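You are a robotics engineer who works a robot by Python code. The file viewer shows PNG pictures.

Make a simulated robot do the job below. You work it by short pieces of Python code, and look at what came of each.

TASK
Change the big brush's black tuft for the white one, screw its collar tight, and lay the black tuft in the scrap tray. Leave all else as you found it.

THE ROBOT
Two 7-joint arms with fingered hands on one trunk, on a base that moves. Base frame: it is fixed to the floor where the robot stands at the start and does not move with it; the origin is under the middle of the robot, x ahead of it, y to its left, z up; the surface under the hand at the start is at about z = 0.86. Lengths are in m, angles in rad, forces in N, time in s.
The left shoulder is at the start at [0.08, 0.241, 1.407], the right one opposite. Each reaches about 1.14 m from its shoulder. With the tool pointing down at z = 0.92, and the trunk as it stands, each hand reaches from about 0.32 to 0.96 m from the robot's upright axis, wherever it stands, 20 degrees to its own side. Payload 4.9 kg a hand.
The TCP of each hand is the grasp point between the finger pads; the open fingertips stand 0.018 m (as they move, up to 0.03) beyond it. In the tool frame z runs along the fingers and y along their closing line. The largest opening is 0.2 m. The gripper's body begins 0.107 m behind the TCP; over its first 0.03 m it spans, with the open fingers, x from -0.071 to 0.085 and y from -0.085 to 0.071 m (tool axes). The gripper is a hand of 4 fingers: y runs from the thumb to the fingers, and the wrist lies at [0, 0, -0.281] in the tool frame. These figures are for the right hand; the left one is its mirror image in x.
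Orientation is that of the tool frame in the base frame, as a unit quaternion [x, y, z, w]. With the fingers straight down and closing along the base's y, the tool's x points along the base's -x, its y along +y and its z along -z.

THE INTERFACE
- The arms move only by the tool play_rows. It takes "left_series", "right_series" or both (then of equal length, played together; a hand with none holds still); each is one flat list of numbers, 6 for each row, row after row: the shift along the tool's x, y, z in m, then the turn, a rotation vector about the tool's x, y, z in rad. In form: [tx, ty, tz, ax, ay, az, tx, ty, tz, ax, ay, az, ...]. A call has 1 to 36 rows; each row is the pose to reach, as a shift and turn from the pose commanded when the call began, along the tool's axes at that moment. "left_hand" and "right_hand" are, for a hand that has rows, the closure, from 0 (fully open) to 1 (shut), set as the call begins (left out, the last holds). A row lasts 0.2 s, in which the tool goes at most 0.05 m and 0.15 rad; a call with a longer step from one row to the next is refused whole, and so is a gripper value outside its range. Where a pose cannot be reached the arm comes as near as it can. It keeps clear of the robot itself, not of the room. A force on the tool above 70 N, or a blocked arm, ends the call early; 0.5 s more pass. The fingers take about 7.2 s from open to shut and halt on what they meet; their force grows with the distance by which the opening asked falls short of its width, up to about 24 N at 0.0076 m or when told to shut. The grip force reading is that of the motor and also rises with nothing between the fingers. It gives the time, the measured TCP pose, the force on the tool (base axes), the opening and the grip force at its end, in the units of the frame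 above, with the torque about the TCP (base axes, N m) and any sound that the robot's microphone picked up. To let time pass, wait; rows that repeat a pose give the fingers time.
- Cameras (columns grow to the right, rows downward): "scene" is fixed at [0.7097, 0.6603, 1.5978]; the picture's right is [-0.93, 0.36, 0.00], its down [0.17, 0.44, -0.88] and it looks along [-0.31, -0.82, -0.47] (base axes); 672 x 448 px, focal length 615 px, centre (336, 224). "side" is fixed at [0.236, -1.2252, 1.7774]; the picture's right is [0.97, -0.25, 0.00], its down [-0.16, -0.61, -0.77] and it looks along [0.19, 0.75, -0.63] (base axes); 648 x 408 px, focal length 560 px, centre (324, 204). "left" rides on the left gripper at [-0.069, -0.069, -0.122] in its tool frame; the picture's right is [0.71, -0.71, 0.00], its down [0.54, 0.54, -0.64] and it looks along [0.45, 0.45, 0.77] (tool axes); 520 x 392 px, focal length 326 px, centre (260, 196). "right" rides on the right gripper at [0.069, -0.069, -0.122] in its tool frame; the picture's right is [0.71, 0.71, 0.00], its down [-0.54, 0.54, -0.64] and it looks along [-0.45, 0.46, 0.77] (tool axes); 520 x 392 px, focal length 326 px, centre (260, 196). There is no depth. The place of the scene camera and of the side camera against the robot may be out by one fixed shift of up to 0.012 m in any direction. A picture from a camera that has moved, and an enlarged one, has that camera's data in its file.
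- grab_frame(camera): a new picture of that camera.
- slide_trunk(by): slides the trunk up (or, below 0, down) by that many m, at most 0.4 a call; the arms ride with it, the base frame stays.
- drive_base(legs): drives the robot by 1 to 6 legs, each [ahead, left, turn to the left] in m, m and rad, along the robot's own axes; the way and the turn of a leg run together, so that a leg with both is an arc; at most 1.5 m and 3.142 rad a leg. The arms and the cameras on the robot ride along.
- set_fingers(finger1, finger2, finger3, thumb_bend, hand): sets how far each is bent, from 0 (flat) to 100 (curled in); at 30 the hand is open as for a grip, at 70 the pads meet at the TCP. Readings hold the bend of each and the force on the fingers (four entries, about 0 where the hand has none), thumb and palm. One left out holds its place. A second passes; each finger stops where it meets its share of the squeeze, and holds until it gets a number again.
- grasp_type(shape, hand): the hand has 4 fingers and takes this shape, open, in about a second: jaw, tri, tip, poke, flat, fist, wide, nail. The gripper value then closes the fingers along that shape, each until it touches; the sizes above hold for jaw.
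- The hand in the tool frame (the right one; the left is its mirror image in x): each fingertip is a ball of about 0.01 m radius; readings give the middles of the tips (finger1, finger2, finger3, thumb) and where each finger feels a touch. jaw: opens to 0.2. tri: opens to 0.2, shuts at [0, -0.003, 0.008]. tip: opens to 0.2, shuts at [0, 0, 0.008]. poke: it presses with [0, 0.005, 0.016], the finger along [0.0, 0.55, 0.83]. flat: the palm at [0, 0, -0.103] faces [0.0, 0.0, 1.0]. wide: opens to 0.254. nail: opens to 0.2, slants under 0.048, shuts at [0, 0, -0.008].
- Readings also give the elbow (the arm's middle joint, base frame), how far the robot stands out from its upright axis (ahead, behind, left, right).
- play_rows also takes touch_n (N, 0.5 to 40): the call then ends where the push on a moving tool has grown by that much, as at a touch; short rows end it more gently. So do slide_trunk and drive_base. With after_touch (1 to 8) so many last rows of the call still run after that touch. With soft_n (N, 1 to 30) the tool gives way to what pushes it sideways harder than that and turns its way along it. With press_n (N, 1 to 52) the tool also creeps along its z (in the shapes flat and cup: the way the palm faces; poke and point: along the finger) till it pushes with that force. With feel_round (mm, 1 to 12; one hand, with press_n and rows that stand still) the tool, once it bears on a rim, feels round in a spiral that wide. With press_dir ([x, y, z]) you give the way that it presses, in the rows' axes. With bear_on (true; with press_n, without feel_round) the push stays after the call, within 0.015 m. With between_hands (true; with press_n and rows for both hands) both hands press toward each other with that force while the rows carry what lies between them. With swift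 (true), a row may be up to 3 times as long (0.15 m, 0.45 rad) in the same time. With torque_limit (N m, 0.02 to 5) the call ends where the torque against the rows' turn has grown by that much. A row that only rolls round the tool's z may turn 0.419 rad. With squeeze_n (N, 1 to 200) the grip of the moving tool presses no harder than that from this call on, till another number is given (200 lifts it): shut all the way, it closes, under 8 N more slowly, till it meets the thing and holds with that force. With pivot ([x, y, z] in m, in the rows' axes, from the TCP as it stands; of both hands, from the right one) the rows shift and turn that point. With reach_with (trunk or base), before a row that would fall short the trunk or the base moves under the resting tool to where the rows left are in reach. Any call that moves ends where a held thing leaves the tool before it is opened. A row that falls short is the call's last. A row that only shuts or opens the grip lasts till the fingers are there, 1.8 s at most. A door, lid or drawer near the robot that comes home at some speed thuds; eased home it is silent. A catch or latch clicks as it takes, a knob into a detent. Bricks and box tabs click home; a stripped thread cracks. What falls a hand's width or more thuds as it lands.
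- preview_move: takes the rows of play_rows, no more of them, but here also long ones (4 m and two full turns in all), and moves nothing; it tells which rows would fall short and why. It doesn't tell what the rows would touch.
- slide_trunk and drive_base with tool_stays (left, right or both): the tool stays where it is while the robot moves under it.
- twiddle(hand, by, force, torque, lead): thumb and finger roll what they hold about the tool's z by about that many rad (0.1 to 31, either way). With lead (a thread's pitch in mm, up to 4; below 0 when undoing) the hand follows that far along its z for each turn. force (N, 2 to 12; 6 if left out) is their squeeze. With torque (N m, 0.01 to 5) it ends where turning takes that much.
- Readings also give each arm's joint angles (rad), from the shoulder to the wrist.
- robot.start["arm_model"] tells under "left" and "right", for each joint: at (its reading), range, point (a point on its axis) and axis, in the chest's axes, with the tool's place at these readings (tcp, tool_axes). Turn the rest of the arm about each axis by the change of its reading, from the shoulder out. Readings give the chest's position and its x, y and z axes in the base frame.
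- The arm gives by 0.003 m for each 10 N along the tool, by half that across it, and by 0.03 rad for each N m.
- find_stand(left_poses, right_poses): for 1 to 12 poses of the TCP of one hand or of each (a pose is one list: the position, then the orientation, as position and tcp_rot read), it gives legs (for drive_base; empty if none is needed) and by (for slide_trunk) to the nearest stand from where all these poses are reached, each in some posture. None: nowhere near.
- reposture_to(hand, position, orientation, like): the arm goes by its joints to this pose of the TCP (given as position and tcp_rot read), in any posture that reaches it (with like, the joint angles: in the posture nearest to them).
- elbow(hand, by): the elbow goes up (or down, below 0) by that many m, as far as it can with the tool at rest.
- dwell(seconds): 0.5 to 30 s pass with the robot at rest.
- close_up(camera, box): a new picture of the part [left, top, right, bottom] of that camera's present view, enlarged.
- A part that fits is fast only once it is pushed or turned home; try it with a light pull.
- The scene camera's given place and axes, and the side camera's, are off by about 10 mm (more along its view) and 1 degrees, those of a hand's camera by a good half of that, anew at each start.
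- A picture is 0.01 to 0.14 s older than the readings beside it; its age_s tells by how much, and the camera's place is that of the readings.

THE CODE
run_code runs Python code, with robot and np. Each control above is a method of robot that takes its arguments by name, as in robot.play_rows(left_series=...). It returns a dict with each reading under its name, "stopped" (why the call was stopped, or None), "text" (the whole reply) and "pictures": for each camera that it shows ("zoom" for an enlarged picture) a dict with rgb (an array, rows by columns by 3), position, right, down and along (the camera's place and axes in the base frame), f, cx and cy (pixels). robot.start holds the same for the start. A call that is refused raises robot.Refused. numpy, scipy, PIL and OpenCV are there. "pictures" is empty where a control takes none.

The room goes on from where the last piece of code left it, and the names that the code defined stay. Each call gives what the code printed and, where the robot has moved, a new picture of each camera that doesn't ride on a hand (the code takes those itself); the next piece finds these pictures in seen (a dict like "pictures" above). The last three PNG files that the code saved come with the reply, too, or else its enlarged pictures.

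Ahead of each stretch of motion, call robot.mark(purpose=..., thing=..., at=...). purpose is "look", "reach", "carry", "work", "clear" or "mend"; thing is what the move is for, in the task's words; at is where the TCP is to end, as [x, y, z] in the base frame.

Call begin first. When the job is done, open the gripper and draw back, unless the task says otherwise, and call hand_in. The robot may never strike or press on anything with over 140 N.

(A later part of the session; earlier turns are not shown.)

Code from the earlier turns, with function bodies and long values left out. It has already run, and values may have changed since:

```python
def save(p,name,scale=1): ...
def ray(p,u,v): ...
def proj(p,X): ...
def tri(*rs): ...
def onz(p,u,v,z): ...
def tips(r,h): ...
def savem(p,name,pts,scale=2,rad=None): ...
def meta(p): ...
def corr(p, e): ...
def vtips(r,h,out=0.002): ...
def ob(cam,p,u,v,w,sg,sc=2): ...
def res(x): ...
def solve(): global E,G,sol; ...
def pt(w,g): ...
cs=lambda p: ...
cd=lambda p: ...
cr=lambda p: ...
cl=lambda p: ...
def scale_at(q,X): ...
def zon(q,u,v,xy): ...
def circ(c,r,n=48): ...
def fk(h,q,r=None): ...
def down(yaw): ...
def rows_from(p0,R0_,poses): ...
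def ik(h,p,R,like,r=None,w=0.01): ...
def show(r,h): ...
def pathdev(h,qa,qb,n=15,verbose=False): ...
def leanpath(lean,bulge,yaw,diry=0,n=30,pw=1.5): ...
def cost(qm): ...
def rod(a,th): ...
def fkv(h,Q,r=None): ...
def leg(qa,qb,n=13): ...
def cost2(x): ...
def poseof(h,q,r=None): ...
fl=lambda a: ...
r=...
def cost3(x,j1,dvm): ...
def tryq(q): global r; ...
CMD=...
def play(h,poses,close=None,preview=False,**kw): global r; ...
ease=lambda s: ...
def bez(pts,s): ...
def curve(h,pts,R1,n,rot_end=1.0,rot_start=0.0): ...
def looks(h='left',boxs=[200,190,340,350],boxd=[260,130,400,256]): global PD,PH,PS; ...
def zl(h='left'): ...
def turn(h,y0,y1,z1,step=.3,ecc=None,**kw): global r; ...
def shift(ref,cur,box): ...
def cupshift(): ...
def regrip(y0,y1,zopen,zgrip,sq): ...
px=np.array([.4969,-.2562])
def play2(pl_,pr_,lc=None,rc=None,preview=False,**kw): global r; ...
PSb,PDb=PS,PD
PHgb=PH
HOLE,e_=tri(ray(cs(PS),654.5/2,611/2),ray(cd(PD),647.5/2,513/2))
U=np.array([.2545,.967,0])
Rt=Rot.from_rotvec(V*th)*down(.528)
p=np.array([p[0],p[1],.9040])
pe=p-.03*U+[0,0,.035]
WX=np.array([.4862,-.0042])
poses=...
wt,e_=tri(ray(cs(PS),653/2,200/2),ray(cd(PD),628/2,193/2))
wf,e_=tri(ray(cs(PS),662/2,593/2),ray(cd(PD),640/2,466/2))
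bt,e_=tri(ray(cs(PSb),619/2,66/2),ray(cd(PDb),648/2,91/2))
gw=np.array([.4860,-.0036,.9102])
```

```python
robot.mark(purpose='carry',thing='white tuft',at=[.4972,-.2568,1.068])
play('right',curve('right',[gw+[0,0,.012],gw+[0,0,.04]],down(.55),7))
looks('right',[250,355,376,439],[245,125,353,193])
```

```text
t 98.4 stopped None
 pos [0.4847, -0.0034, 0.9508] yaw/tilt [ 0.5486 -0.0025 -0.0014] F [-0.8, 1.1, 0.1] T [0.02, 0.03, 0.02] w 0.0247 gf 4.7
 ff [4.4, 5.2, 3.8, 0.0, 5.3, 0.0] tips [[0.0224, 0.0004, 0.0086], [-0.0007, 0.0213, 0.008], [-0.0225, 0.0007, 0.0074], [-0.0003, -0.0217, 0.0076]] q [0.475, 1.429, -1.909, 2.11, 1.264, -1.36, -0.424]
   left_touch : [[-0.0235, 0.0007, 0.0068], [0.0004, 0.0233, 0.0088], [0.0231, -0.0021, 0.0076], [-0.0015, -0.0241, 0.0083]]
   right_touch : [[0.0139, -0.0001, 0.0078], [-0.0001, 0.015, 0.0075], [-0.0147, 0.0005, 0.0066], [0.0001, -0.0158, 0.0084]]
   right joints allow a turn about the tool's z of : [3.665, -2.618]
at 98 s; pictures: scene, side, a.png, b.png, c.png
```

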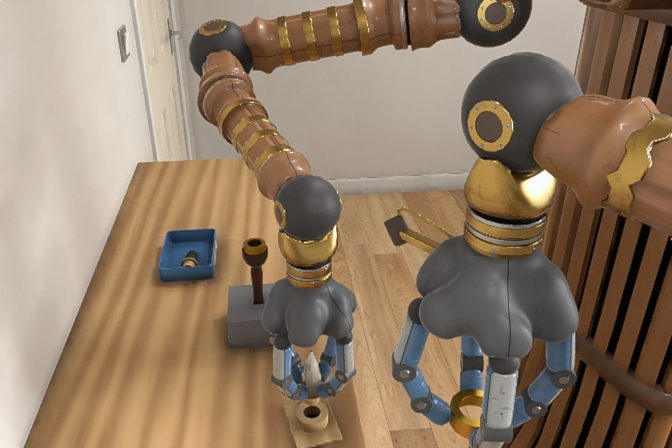

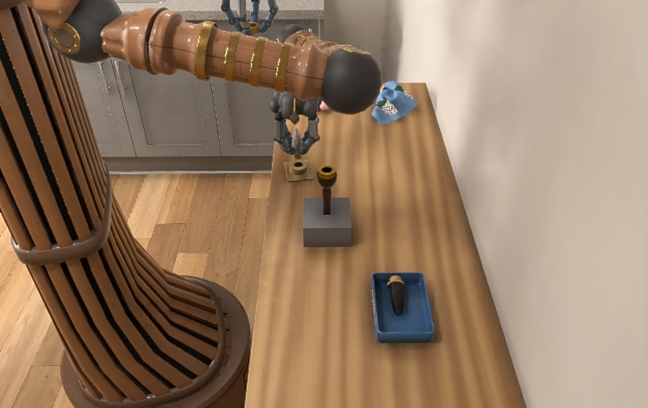

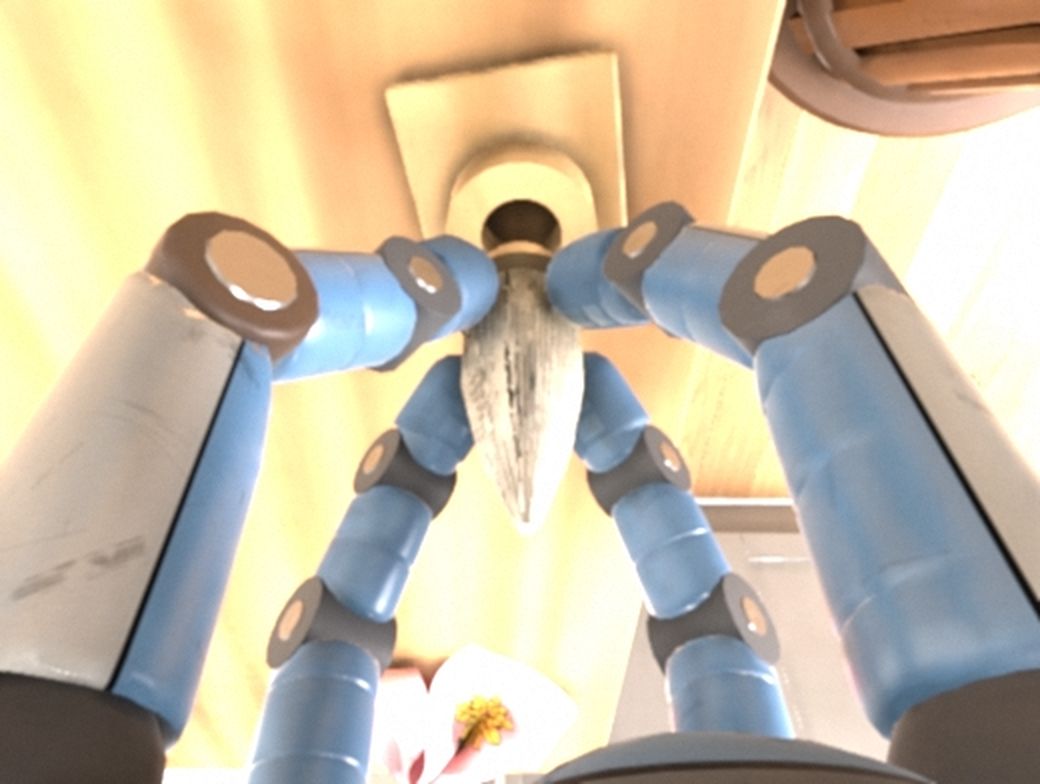

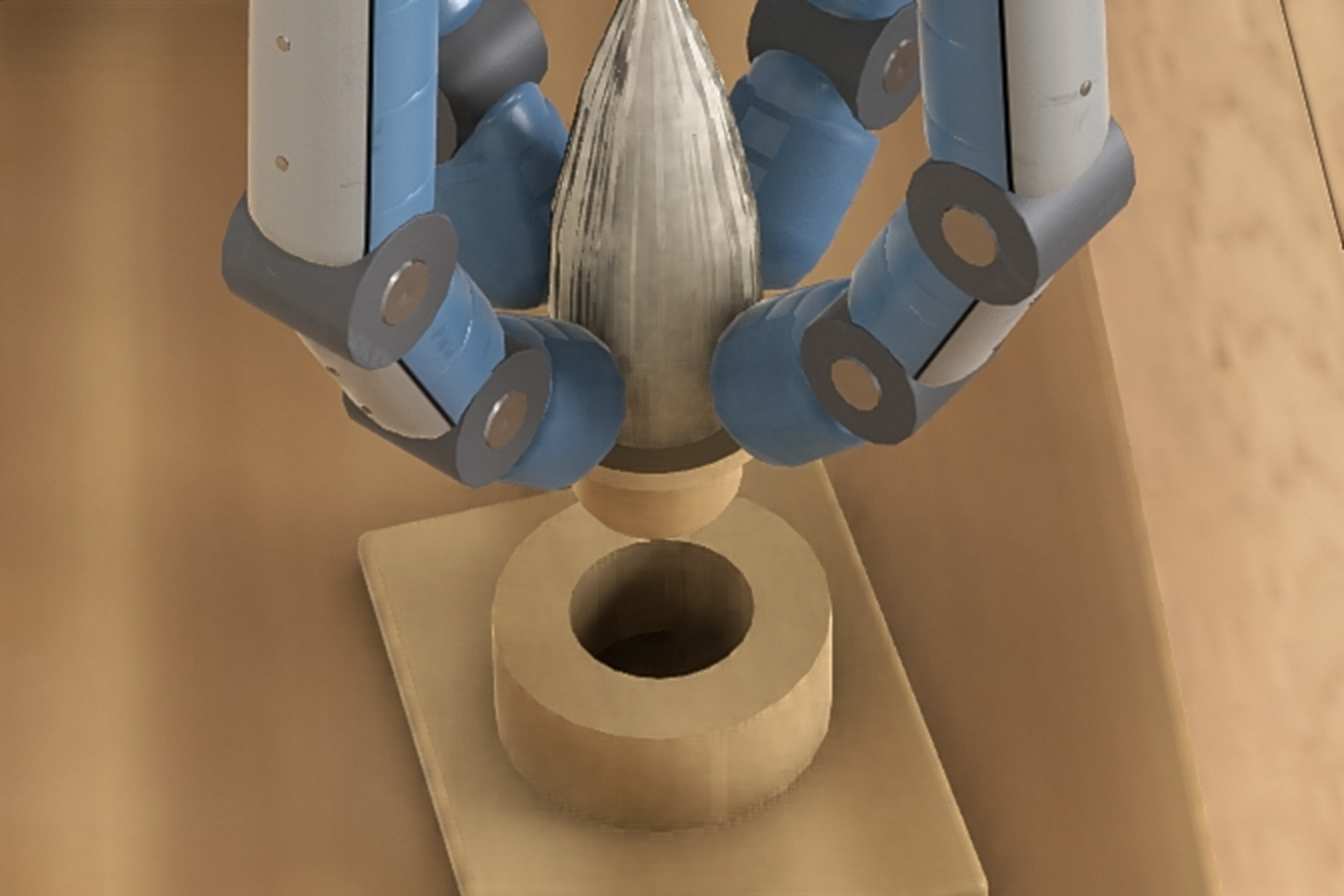

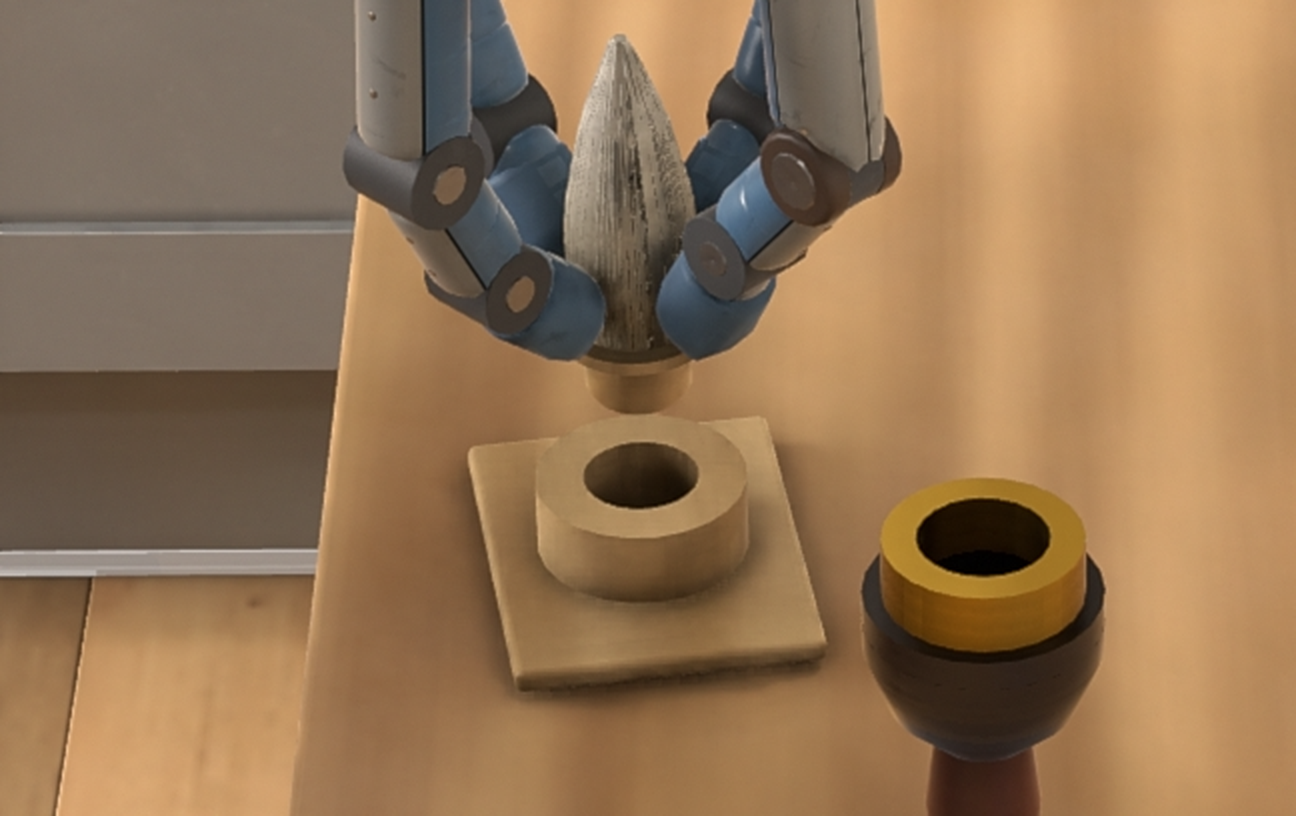

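```python
BX=np.array([.4972,-.2568])
poses=curve('right',[(.486,-.01,1.10),(.49,-.12,1.15),(*BX,1.16),(*BX,1.135),(*BX,1.096)],down(.55),19)
print([np.round(p,3) for p,_ in poses],max(np.linalg.norm(np.diff([p for p,_ in poses],axis=0),axis=1)))
if play('right',poses,preview=True):
    play('right',poses)
    looks('right',[200,192,312,267],[273,127,381,195])
```

```text
[array([ 0.486, -0.004,  0.956]), array([ 0.486, -0.006,  0.972]), array([ 0.486, -0.01 ,  0.996]), array([ 0.487, -0.02 ,  1.024]), array([ 0.487, -0.035,  1.052]), array([ 0.488, -0.058,  1.079]), array([ 0.489, -0.086,  1.101]), array([ 0.491, -0.118,  1.119]), array([ 0.492, -0.152,  1.131]), array([ 0.494, -0.183,  1.138]), array([ 0.495, -0.209,  1.139]), array([ 0.496, -0.229,  1.137]), array([ 0.497, -0.243,  1.132]), array([ 0.497, -0.251,  1.124]), array([ 0.497, -0.255,  1.116]), array([ 0.497, -0.256,  1.108]), array([ 0.497, -0.257,  1.102]), array([ 0.497, -0.257,  1.098]), array([ 0.497, -0.257,  1.096])] 0.03677509407291776
every row is in reach
t 102.4 stopped None
 pos [0.4974, -0.2565, 1.0959] yaw/tilt [ 0.5511  0.0008 -0.0044] F [0.3, -0.3, -0.1] T [0.01, 0.03, -0.01] w 0.0246 gf 6.9
 ff [6.5, 6.7, 5.1, 0.1, 7.2, 0.0] tips [[0.0224, 0.0004, 0.0086], [-0.0007, 0.0213, 0.008], [-0.0225, 0.0007, 0.0074], [-0.0003, -0.0217, 0.0076]] q [1.122, 1.618, -1.679, 2.339, 1.525, -1.463, -0.904]
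   left_touch : [[-0.0243, 0.002, 0.0087], [0.0008, 0.0232, 0.0097], [0.0231, -0.0008, 0.0077], [-0.0012, -0.023, 0.0079]]
   right_touch : [[0.0138, -0.0003, 0.0083], [-0.0002, 0.0151, 0.0072], [-0.0153, -0.0003, 0.0076], [-0.0001, -0.0143, 0.007]]
   right joints allow a turn about the tool's z of : [3.84, -2.094]
at 102 s; pictures: scene, side, a.png, b.png, c.png
```

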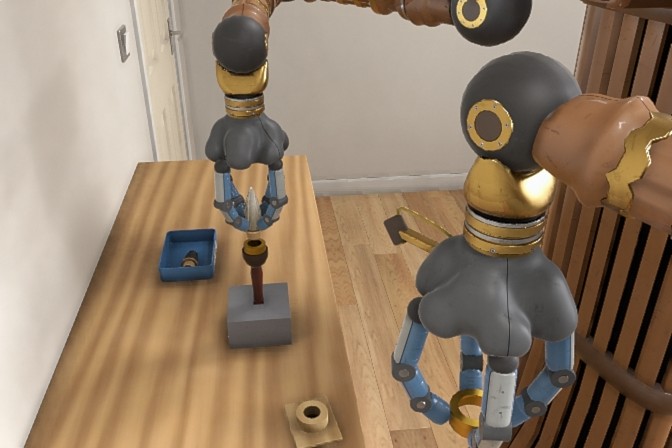

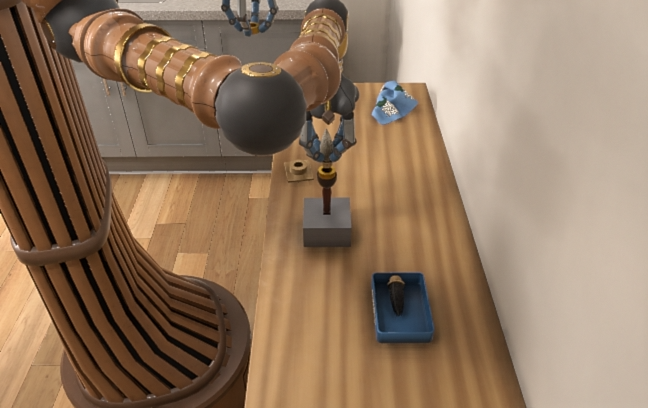

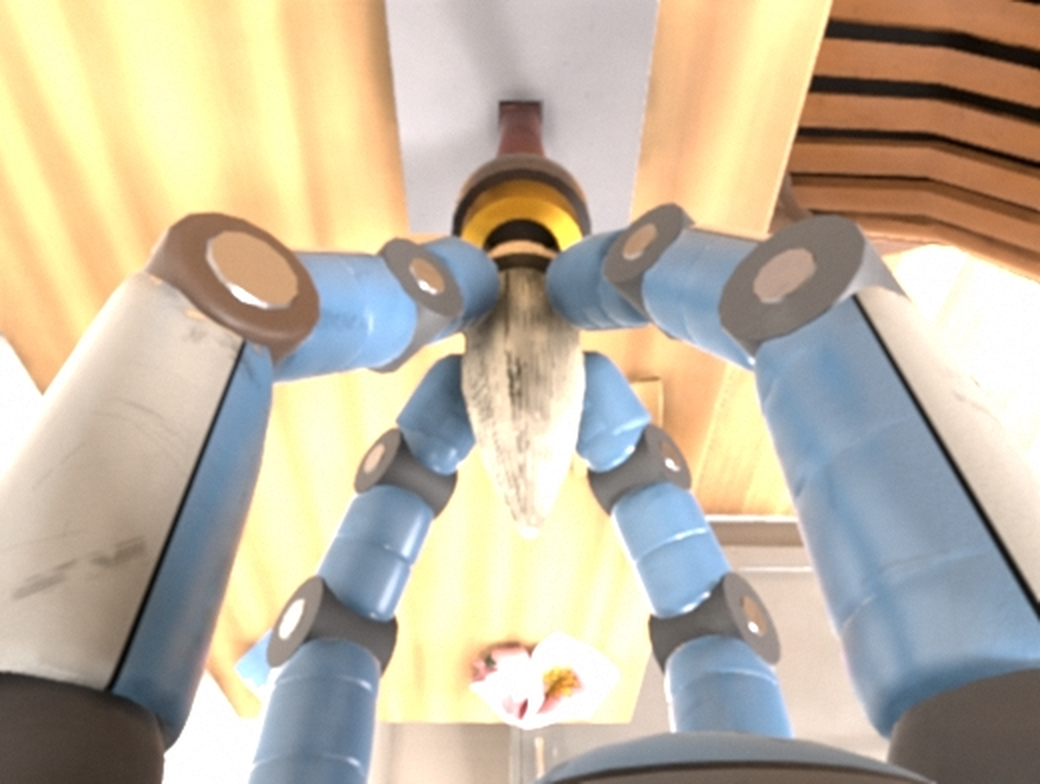

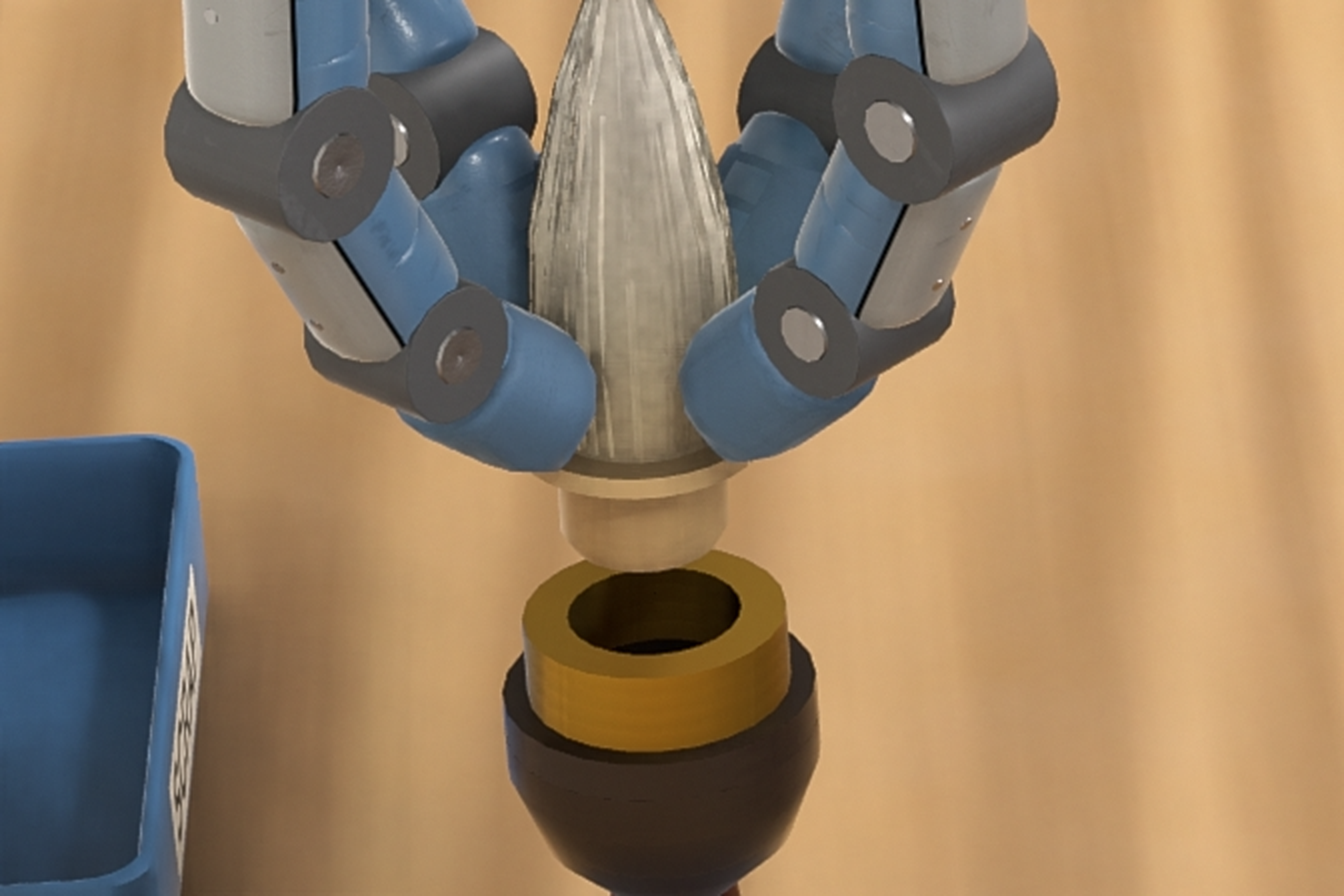

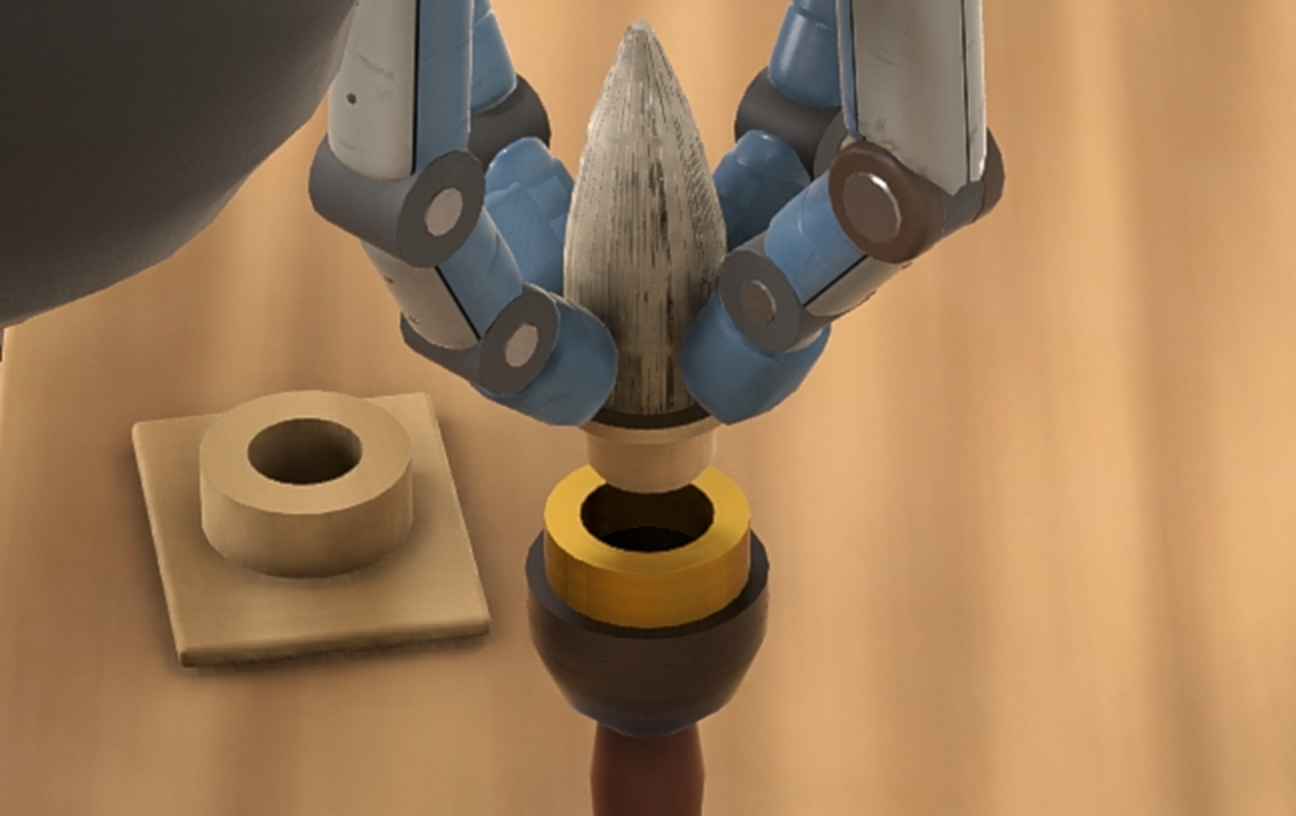

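```python
pb,e_=tri(ray(cs(PS),644.5/2,534/2),ray(cd(PD),650.5/2,458/2));print('plug',pb,e_,'minus hole mm',(pb-HOLE)*1000)
T1=robot.close_up(camera='scene',box=[200,180,312,255])['pictures']['zoom']
savem(cs(T1),'a.png',circ(pb,.011,24)+circ(HOLE,.0124,24)+[pb+[0,0,.0925]])
savem(cd(PD),'b.png',circ(pb,.011,24)+circ(HOLE,.0124,24)+[pb+[0,0,.0925]])
```

```text
plug [ 0.4975 -0.2579  1.0548] [4.4420831318620853e-05, 4.442083131872517e-05] minus hole mm [ 0.4745 -0.4739 12.6054]
at 102 s; pictures: a.png, b.png
```

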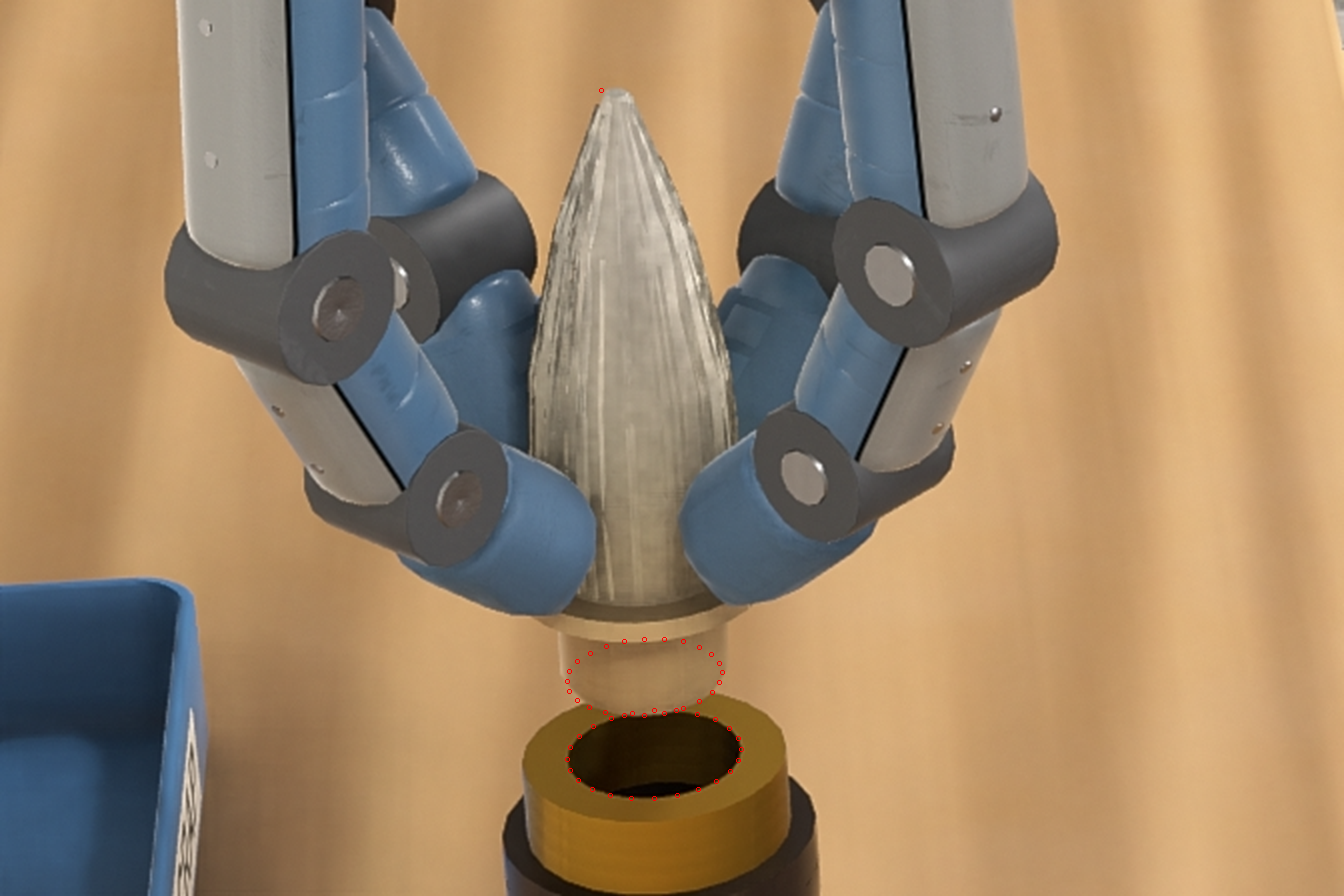

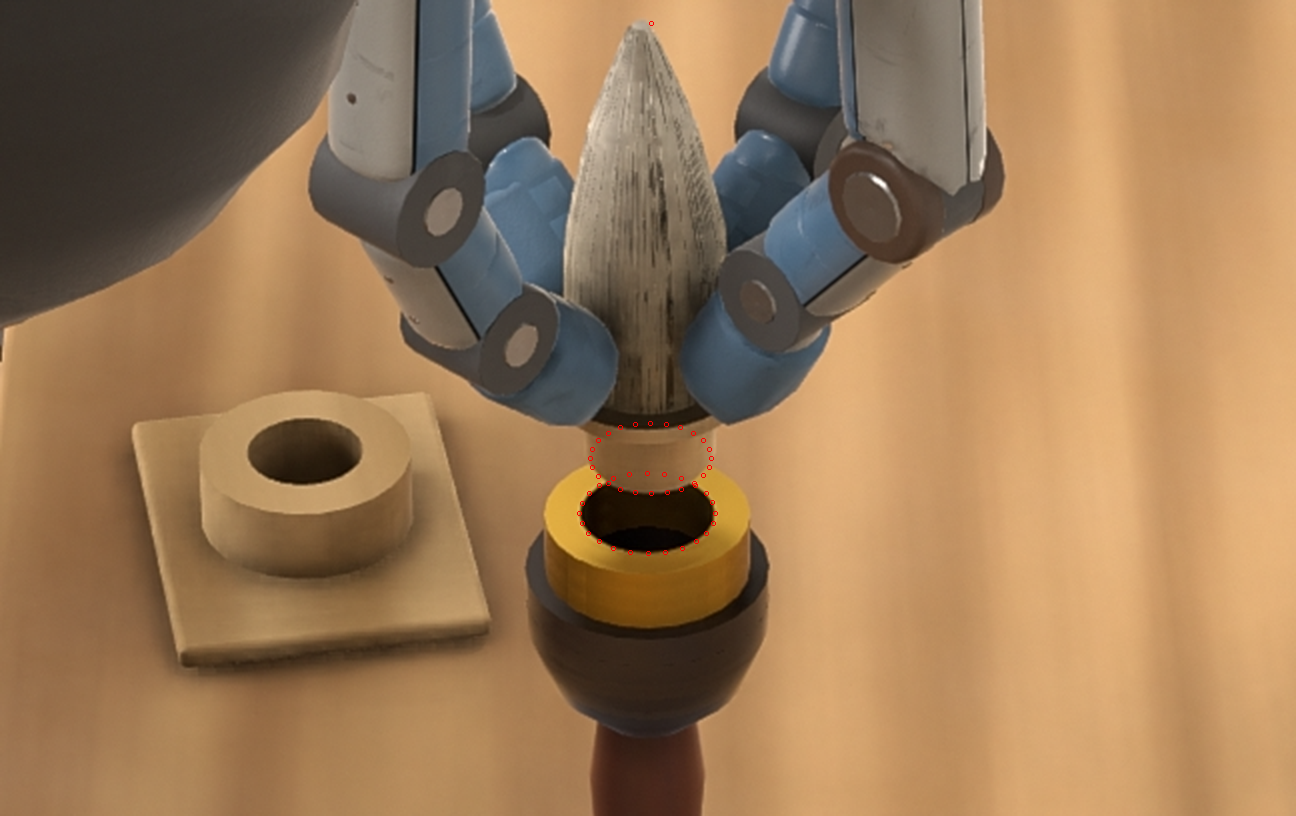

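```python
BX2=BX+[-.0004,.0004]
robot.mark(purpose='carry',thing='white tuft',at=[*fl(BX2),1.067])
play('right',[((*BX2,z),down(.55)) for z in (1.094,1.090,1.087,1.085,1.0835,1.082,1.080,1.077,1.074,1.071,1.069,1.0675,1.066,1.065)],touch_n=3)
looks('right',[200,198,312,273],[273,133,381,201]);cupshift()
```

```text
t 105.9 stopped stopped in row 14 (right hand): the force on the tool changed by as much as was asked; the commanded pose now lies on the row's line, as far along as the tool got
 pos [0.4976, -0.2563, 1.0671] yaw/tilt [ 0.5511  0.0008 -0.0044] F [0.0, -0.3, -0.7] T [-0.01, 0.02, -0.01] w 0.0248 gf 7.3
 ff [7.3, 6.8, 5.5, 0.0, 7.1, 0.0] tips [[0.0224, 0.0004, 0.0086], [-0.0007, 0.0213, 0.008], [-0.0225, 0.0007, 0.0074], [0.0001, -0.0203, 0.0078]] q [1.117, 1.595, -1.737, 2.33, 1.468, -1.435, -0.901]
   left_touch : [[-0.024, 0.0019, 0.0079], [0.0008, 0.0234, 0.0089], [0.0233, -0.002, 0.0082], [-0.0009, -0.0226, 0.0088]]
   right_touch : [[0.0142, 0.0005, 0.0066], [0.0002, 0.0148, 0.0065], [-0.0152, 0.0, 0.0075], [-0.0001, -0.0139, 0.008]]
   right joints allow a turn about the tool's z of : [4.014, -2.094]
   stopped in row 14 (right hand) : the force on the tool changed by as much as was asked; the commanded pose now lies on the row's line, as far along as the tool got
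cup moved mm [-0.0762 -0.0563 -0.0178] 0.99 1.0
at 106 s; pictures: scene, side, a.png, b.png, c.png
```

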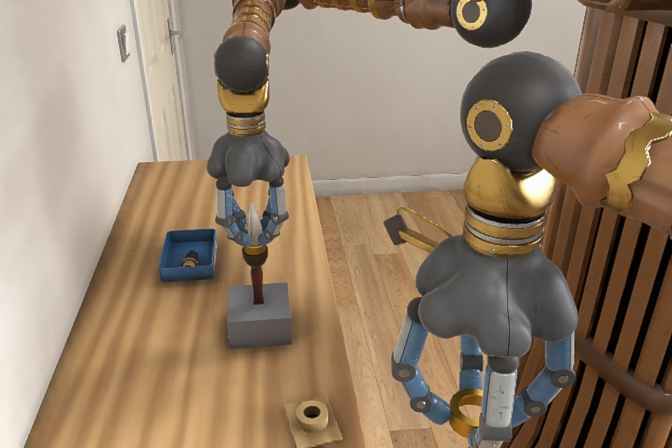

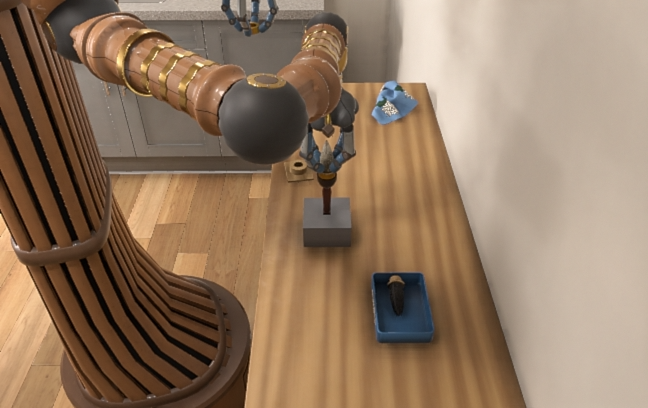

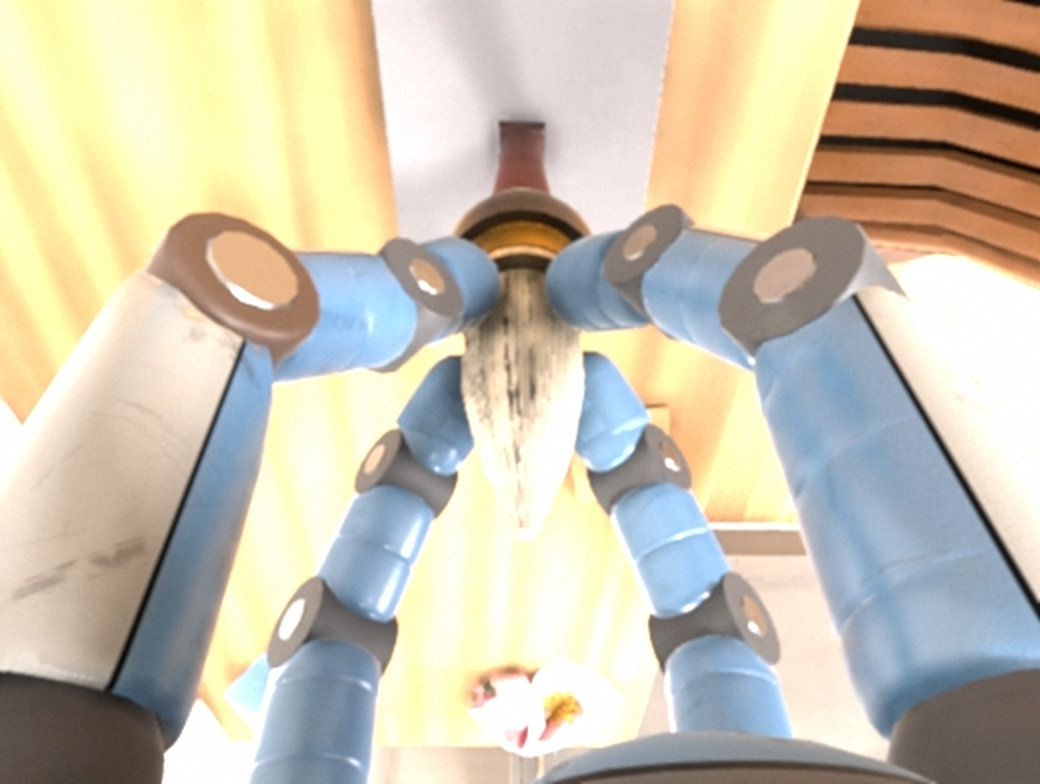

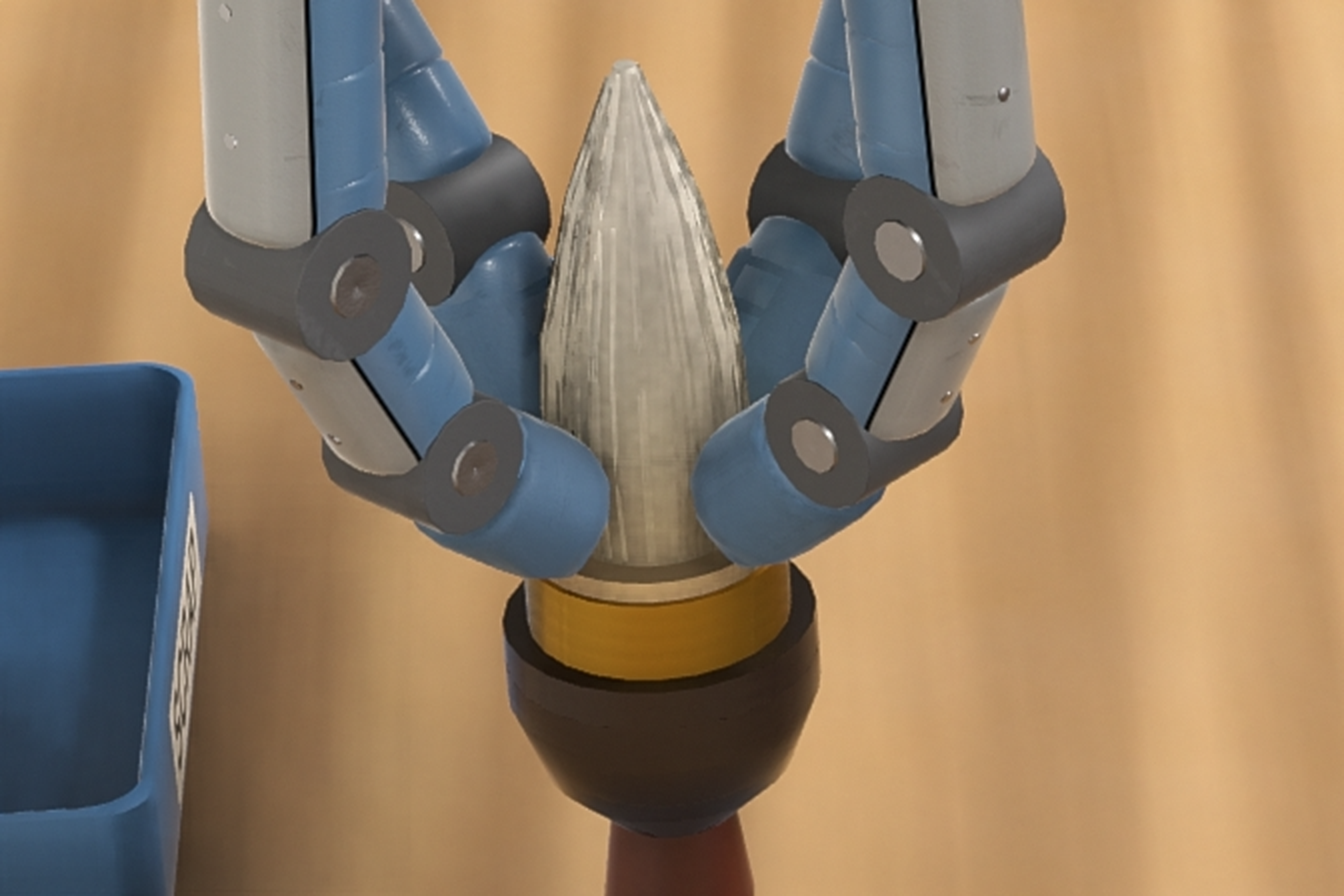

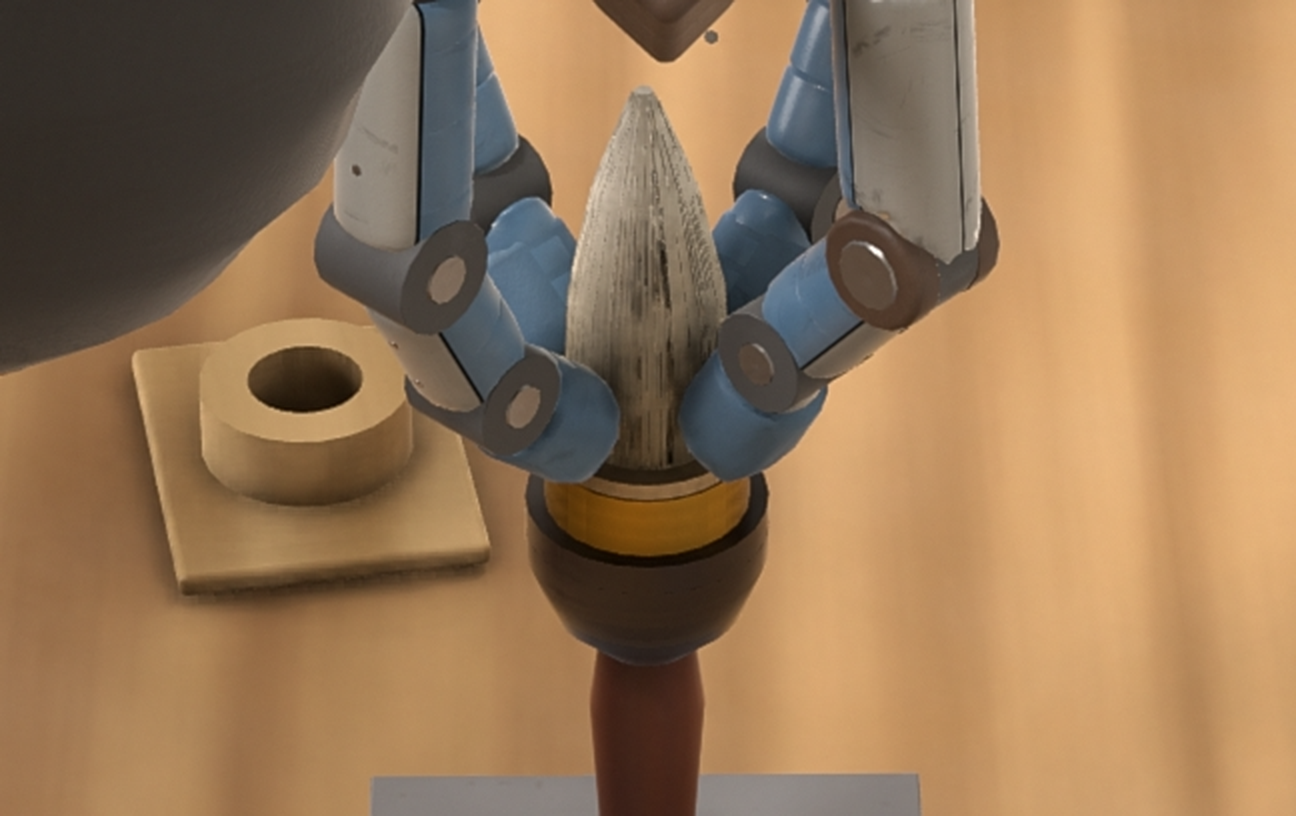

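```python
CMD['right']=(np.array([*BX2,1.0671]),down(.55))
RP=np.array([.57,-.58,1.27])
robot.mark(purpose='clear',thing='white tuft',at=fl(RP))
play('right',[CMD['right']],close=1-.044/.2)
assert r['right_grip_width']>.034
PRp=curve('right',[(*BX2,1.17),(*BX2,1.2),(*BX2,1.22),(.54,-.48,1.26),RP],down(.55),20)
PLp=[CMD['left']]*4+curve('left',[(.45,.15,1.17),(*px,1.18),(*px,1.15)],down(5.85),27)
if play2(PLp,PRp,preview=True):
    robot.mark(purpose='carry',thing='collar',at=[*fl(px),1.053])
    play2(PLp,PRp,rc=0)
    looks('left',[200,175,312,250],[273,113,381,181])
```

```text
t 107.2 stopped None
 pos [0.4976, -0.2563, 1.0671] yaw/tilt [ 0.5511  0.0008 -0.0044] F [-0.1, 0.0, 0.2] T [0.01, -0.01, 0.01] w 0.0419 gf 0.0
 ff [0.1, 0.0, 0.1, 0.1, 0.1, 0.0] tips [[0.0318, -0.0003, 0.0082], [-0.0003, 0.0325, 0.0083], [-0.032, -0.0003, 0.0075], [0.0, -0.031, 0.0088]] q [1.117, 1.595, -1.737, 2.332, 1.468, -1.435, -0.899]
   left_mean force : [0.11, -0.17, -0.98]
   left_touch : [[-0.0238, 0.0023, 0.0073], [0.0014, 0.0232, 0.0083], [0.0227, -0.0011, 0.0083], [-0.0006, -0.0227, 0.0079]]
   right_mean force : [0.04, 0.08, -0.01]
   right joints allow a turn about the tool's z of : [4.014, -2.094]
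n 31 min hand gap 0.33194886654423145 max step [np.float64(0.04116234822489429), np.float64(0.04324183804084034)]
every row is in reach
n 31 min hand gap 0.33194886654423145 max step [np.float64(0.04116234822489429), np.float64(0.04324183804084034)]
t 114.5 stopped None
 pos [0.4976, -0.2561, 1.1516] yaw/tilt [-0.4313  0.0059  0.0013] F [0.9, 0.4, 0.0] T [0.02, 0.01, -0.03] w 0.0415 gf 10.1
 ff [8.1, 10.3, 10.1, 0.0, 10.2, 0.0] tips [[-0.0314, 0.0001, 0.0071], [0.0006, 0.0304, 0.0077], [0.0301, -0.0004, 0.0078], [0.0005, -0.0304, 0.0084]] q [-0.084, 1.576, -1.522, 1.658, 1.58, -1.616, 2.883]
   left_touch : [[-0.0237, 0.0023, 0.0076], [0.0008, 0.023, 0.0082], [0.0238, -0.0007, 0.0078], [-0.0008, -0.0222, 0.0086]]
   left joints allow a turn about the tool's z of : [5.76, -0.349]
   right joints allow a turn about the tool's z of : [4.887, -1.222]
t 114.5 stopped None
 pos [0.5691, -0.578, 1.2694] yaw/tilt [ 0.5511 -0.0011 -0.0039] F [0.1, -0.2, 0.5] T [-0.01, 0.0, 0.01] w 0.1998 gf 0.0
 ff [0.0, 0.1, 0.0, 0.0, 0.0, 0.0] tips [[0.11, -0.0002, 0.009], [0.0, 0.1089, 0.0082], [-0.1102, 0.0003, 0.0078], [-0.0003, -0.1097, 0.0083]] q [1.466, 1.731, -1.388, 1.789, 1.761, -1.71, -1.77]
   left_touch : [[-0.0237, 0.0023, 0.0076], [0.0008, 0.023, 0.0082], [0.0238, -0.0007, 0.0078], [-0.0008, -0.0222, 0.0086]]
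   left joints allow a turn about the tool's z of : [5.76, -0.349]
   right joints allow a turn about the tool's z of : [4.887, -1.222]
at 115 s; pictures: scene, side, a.png, b.png, c.png
```

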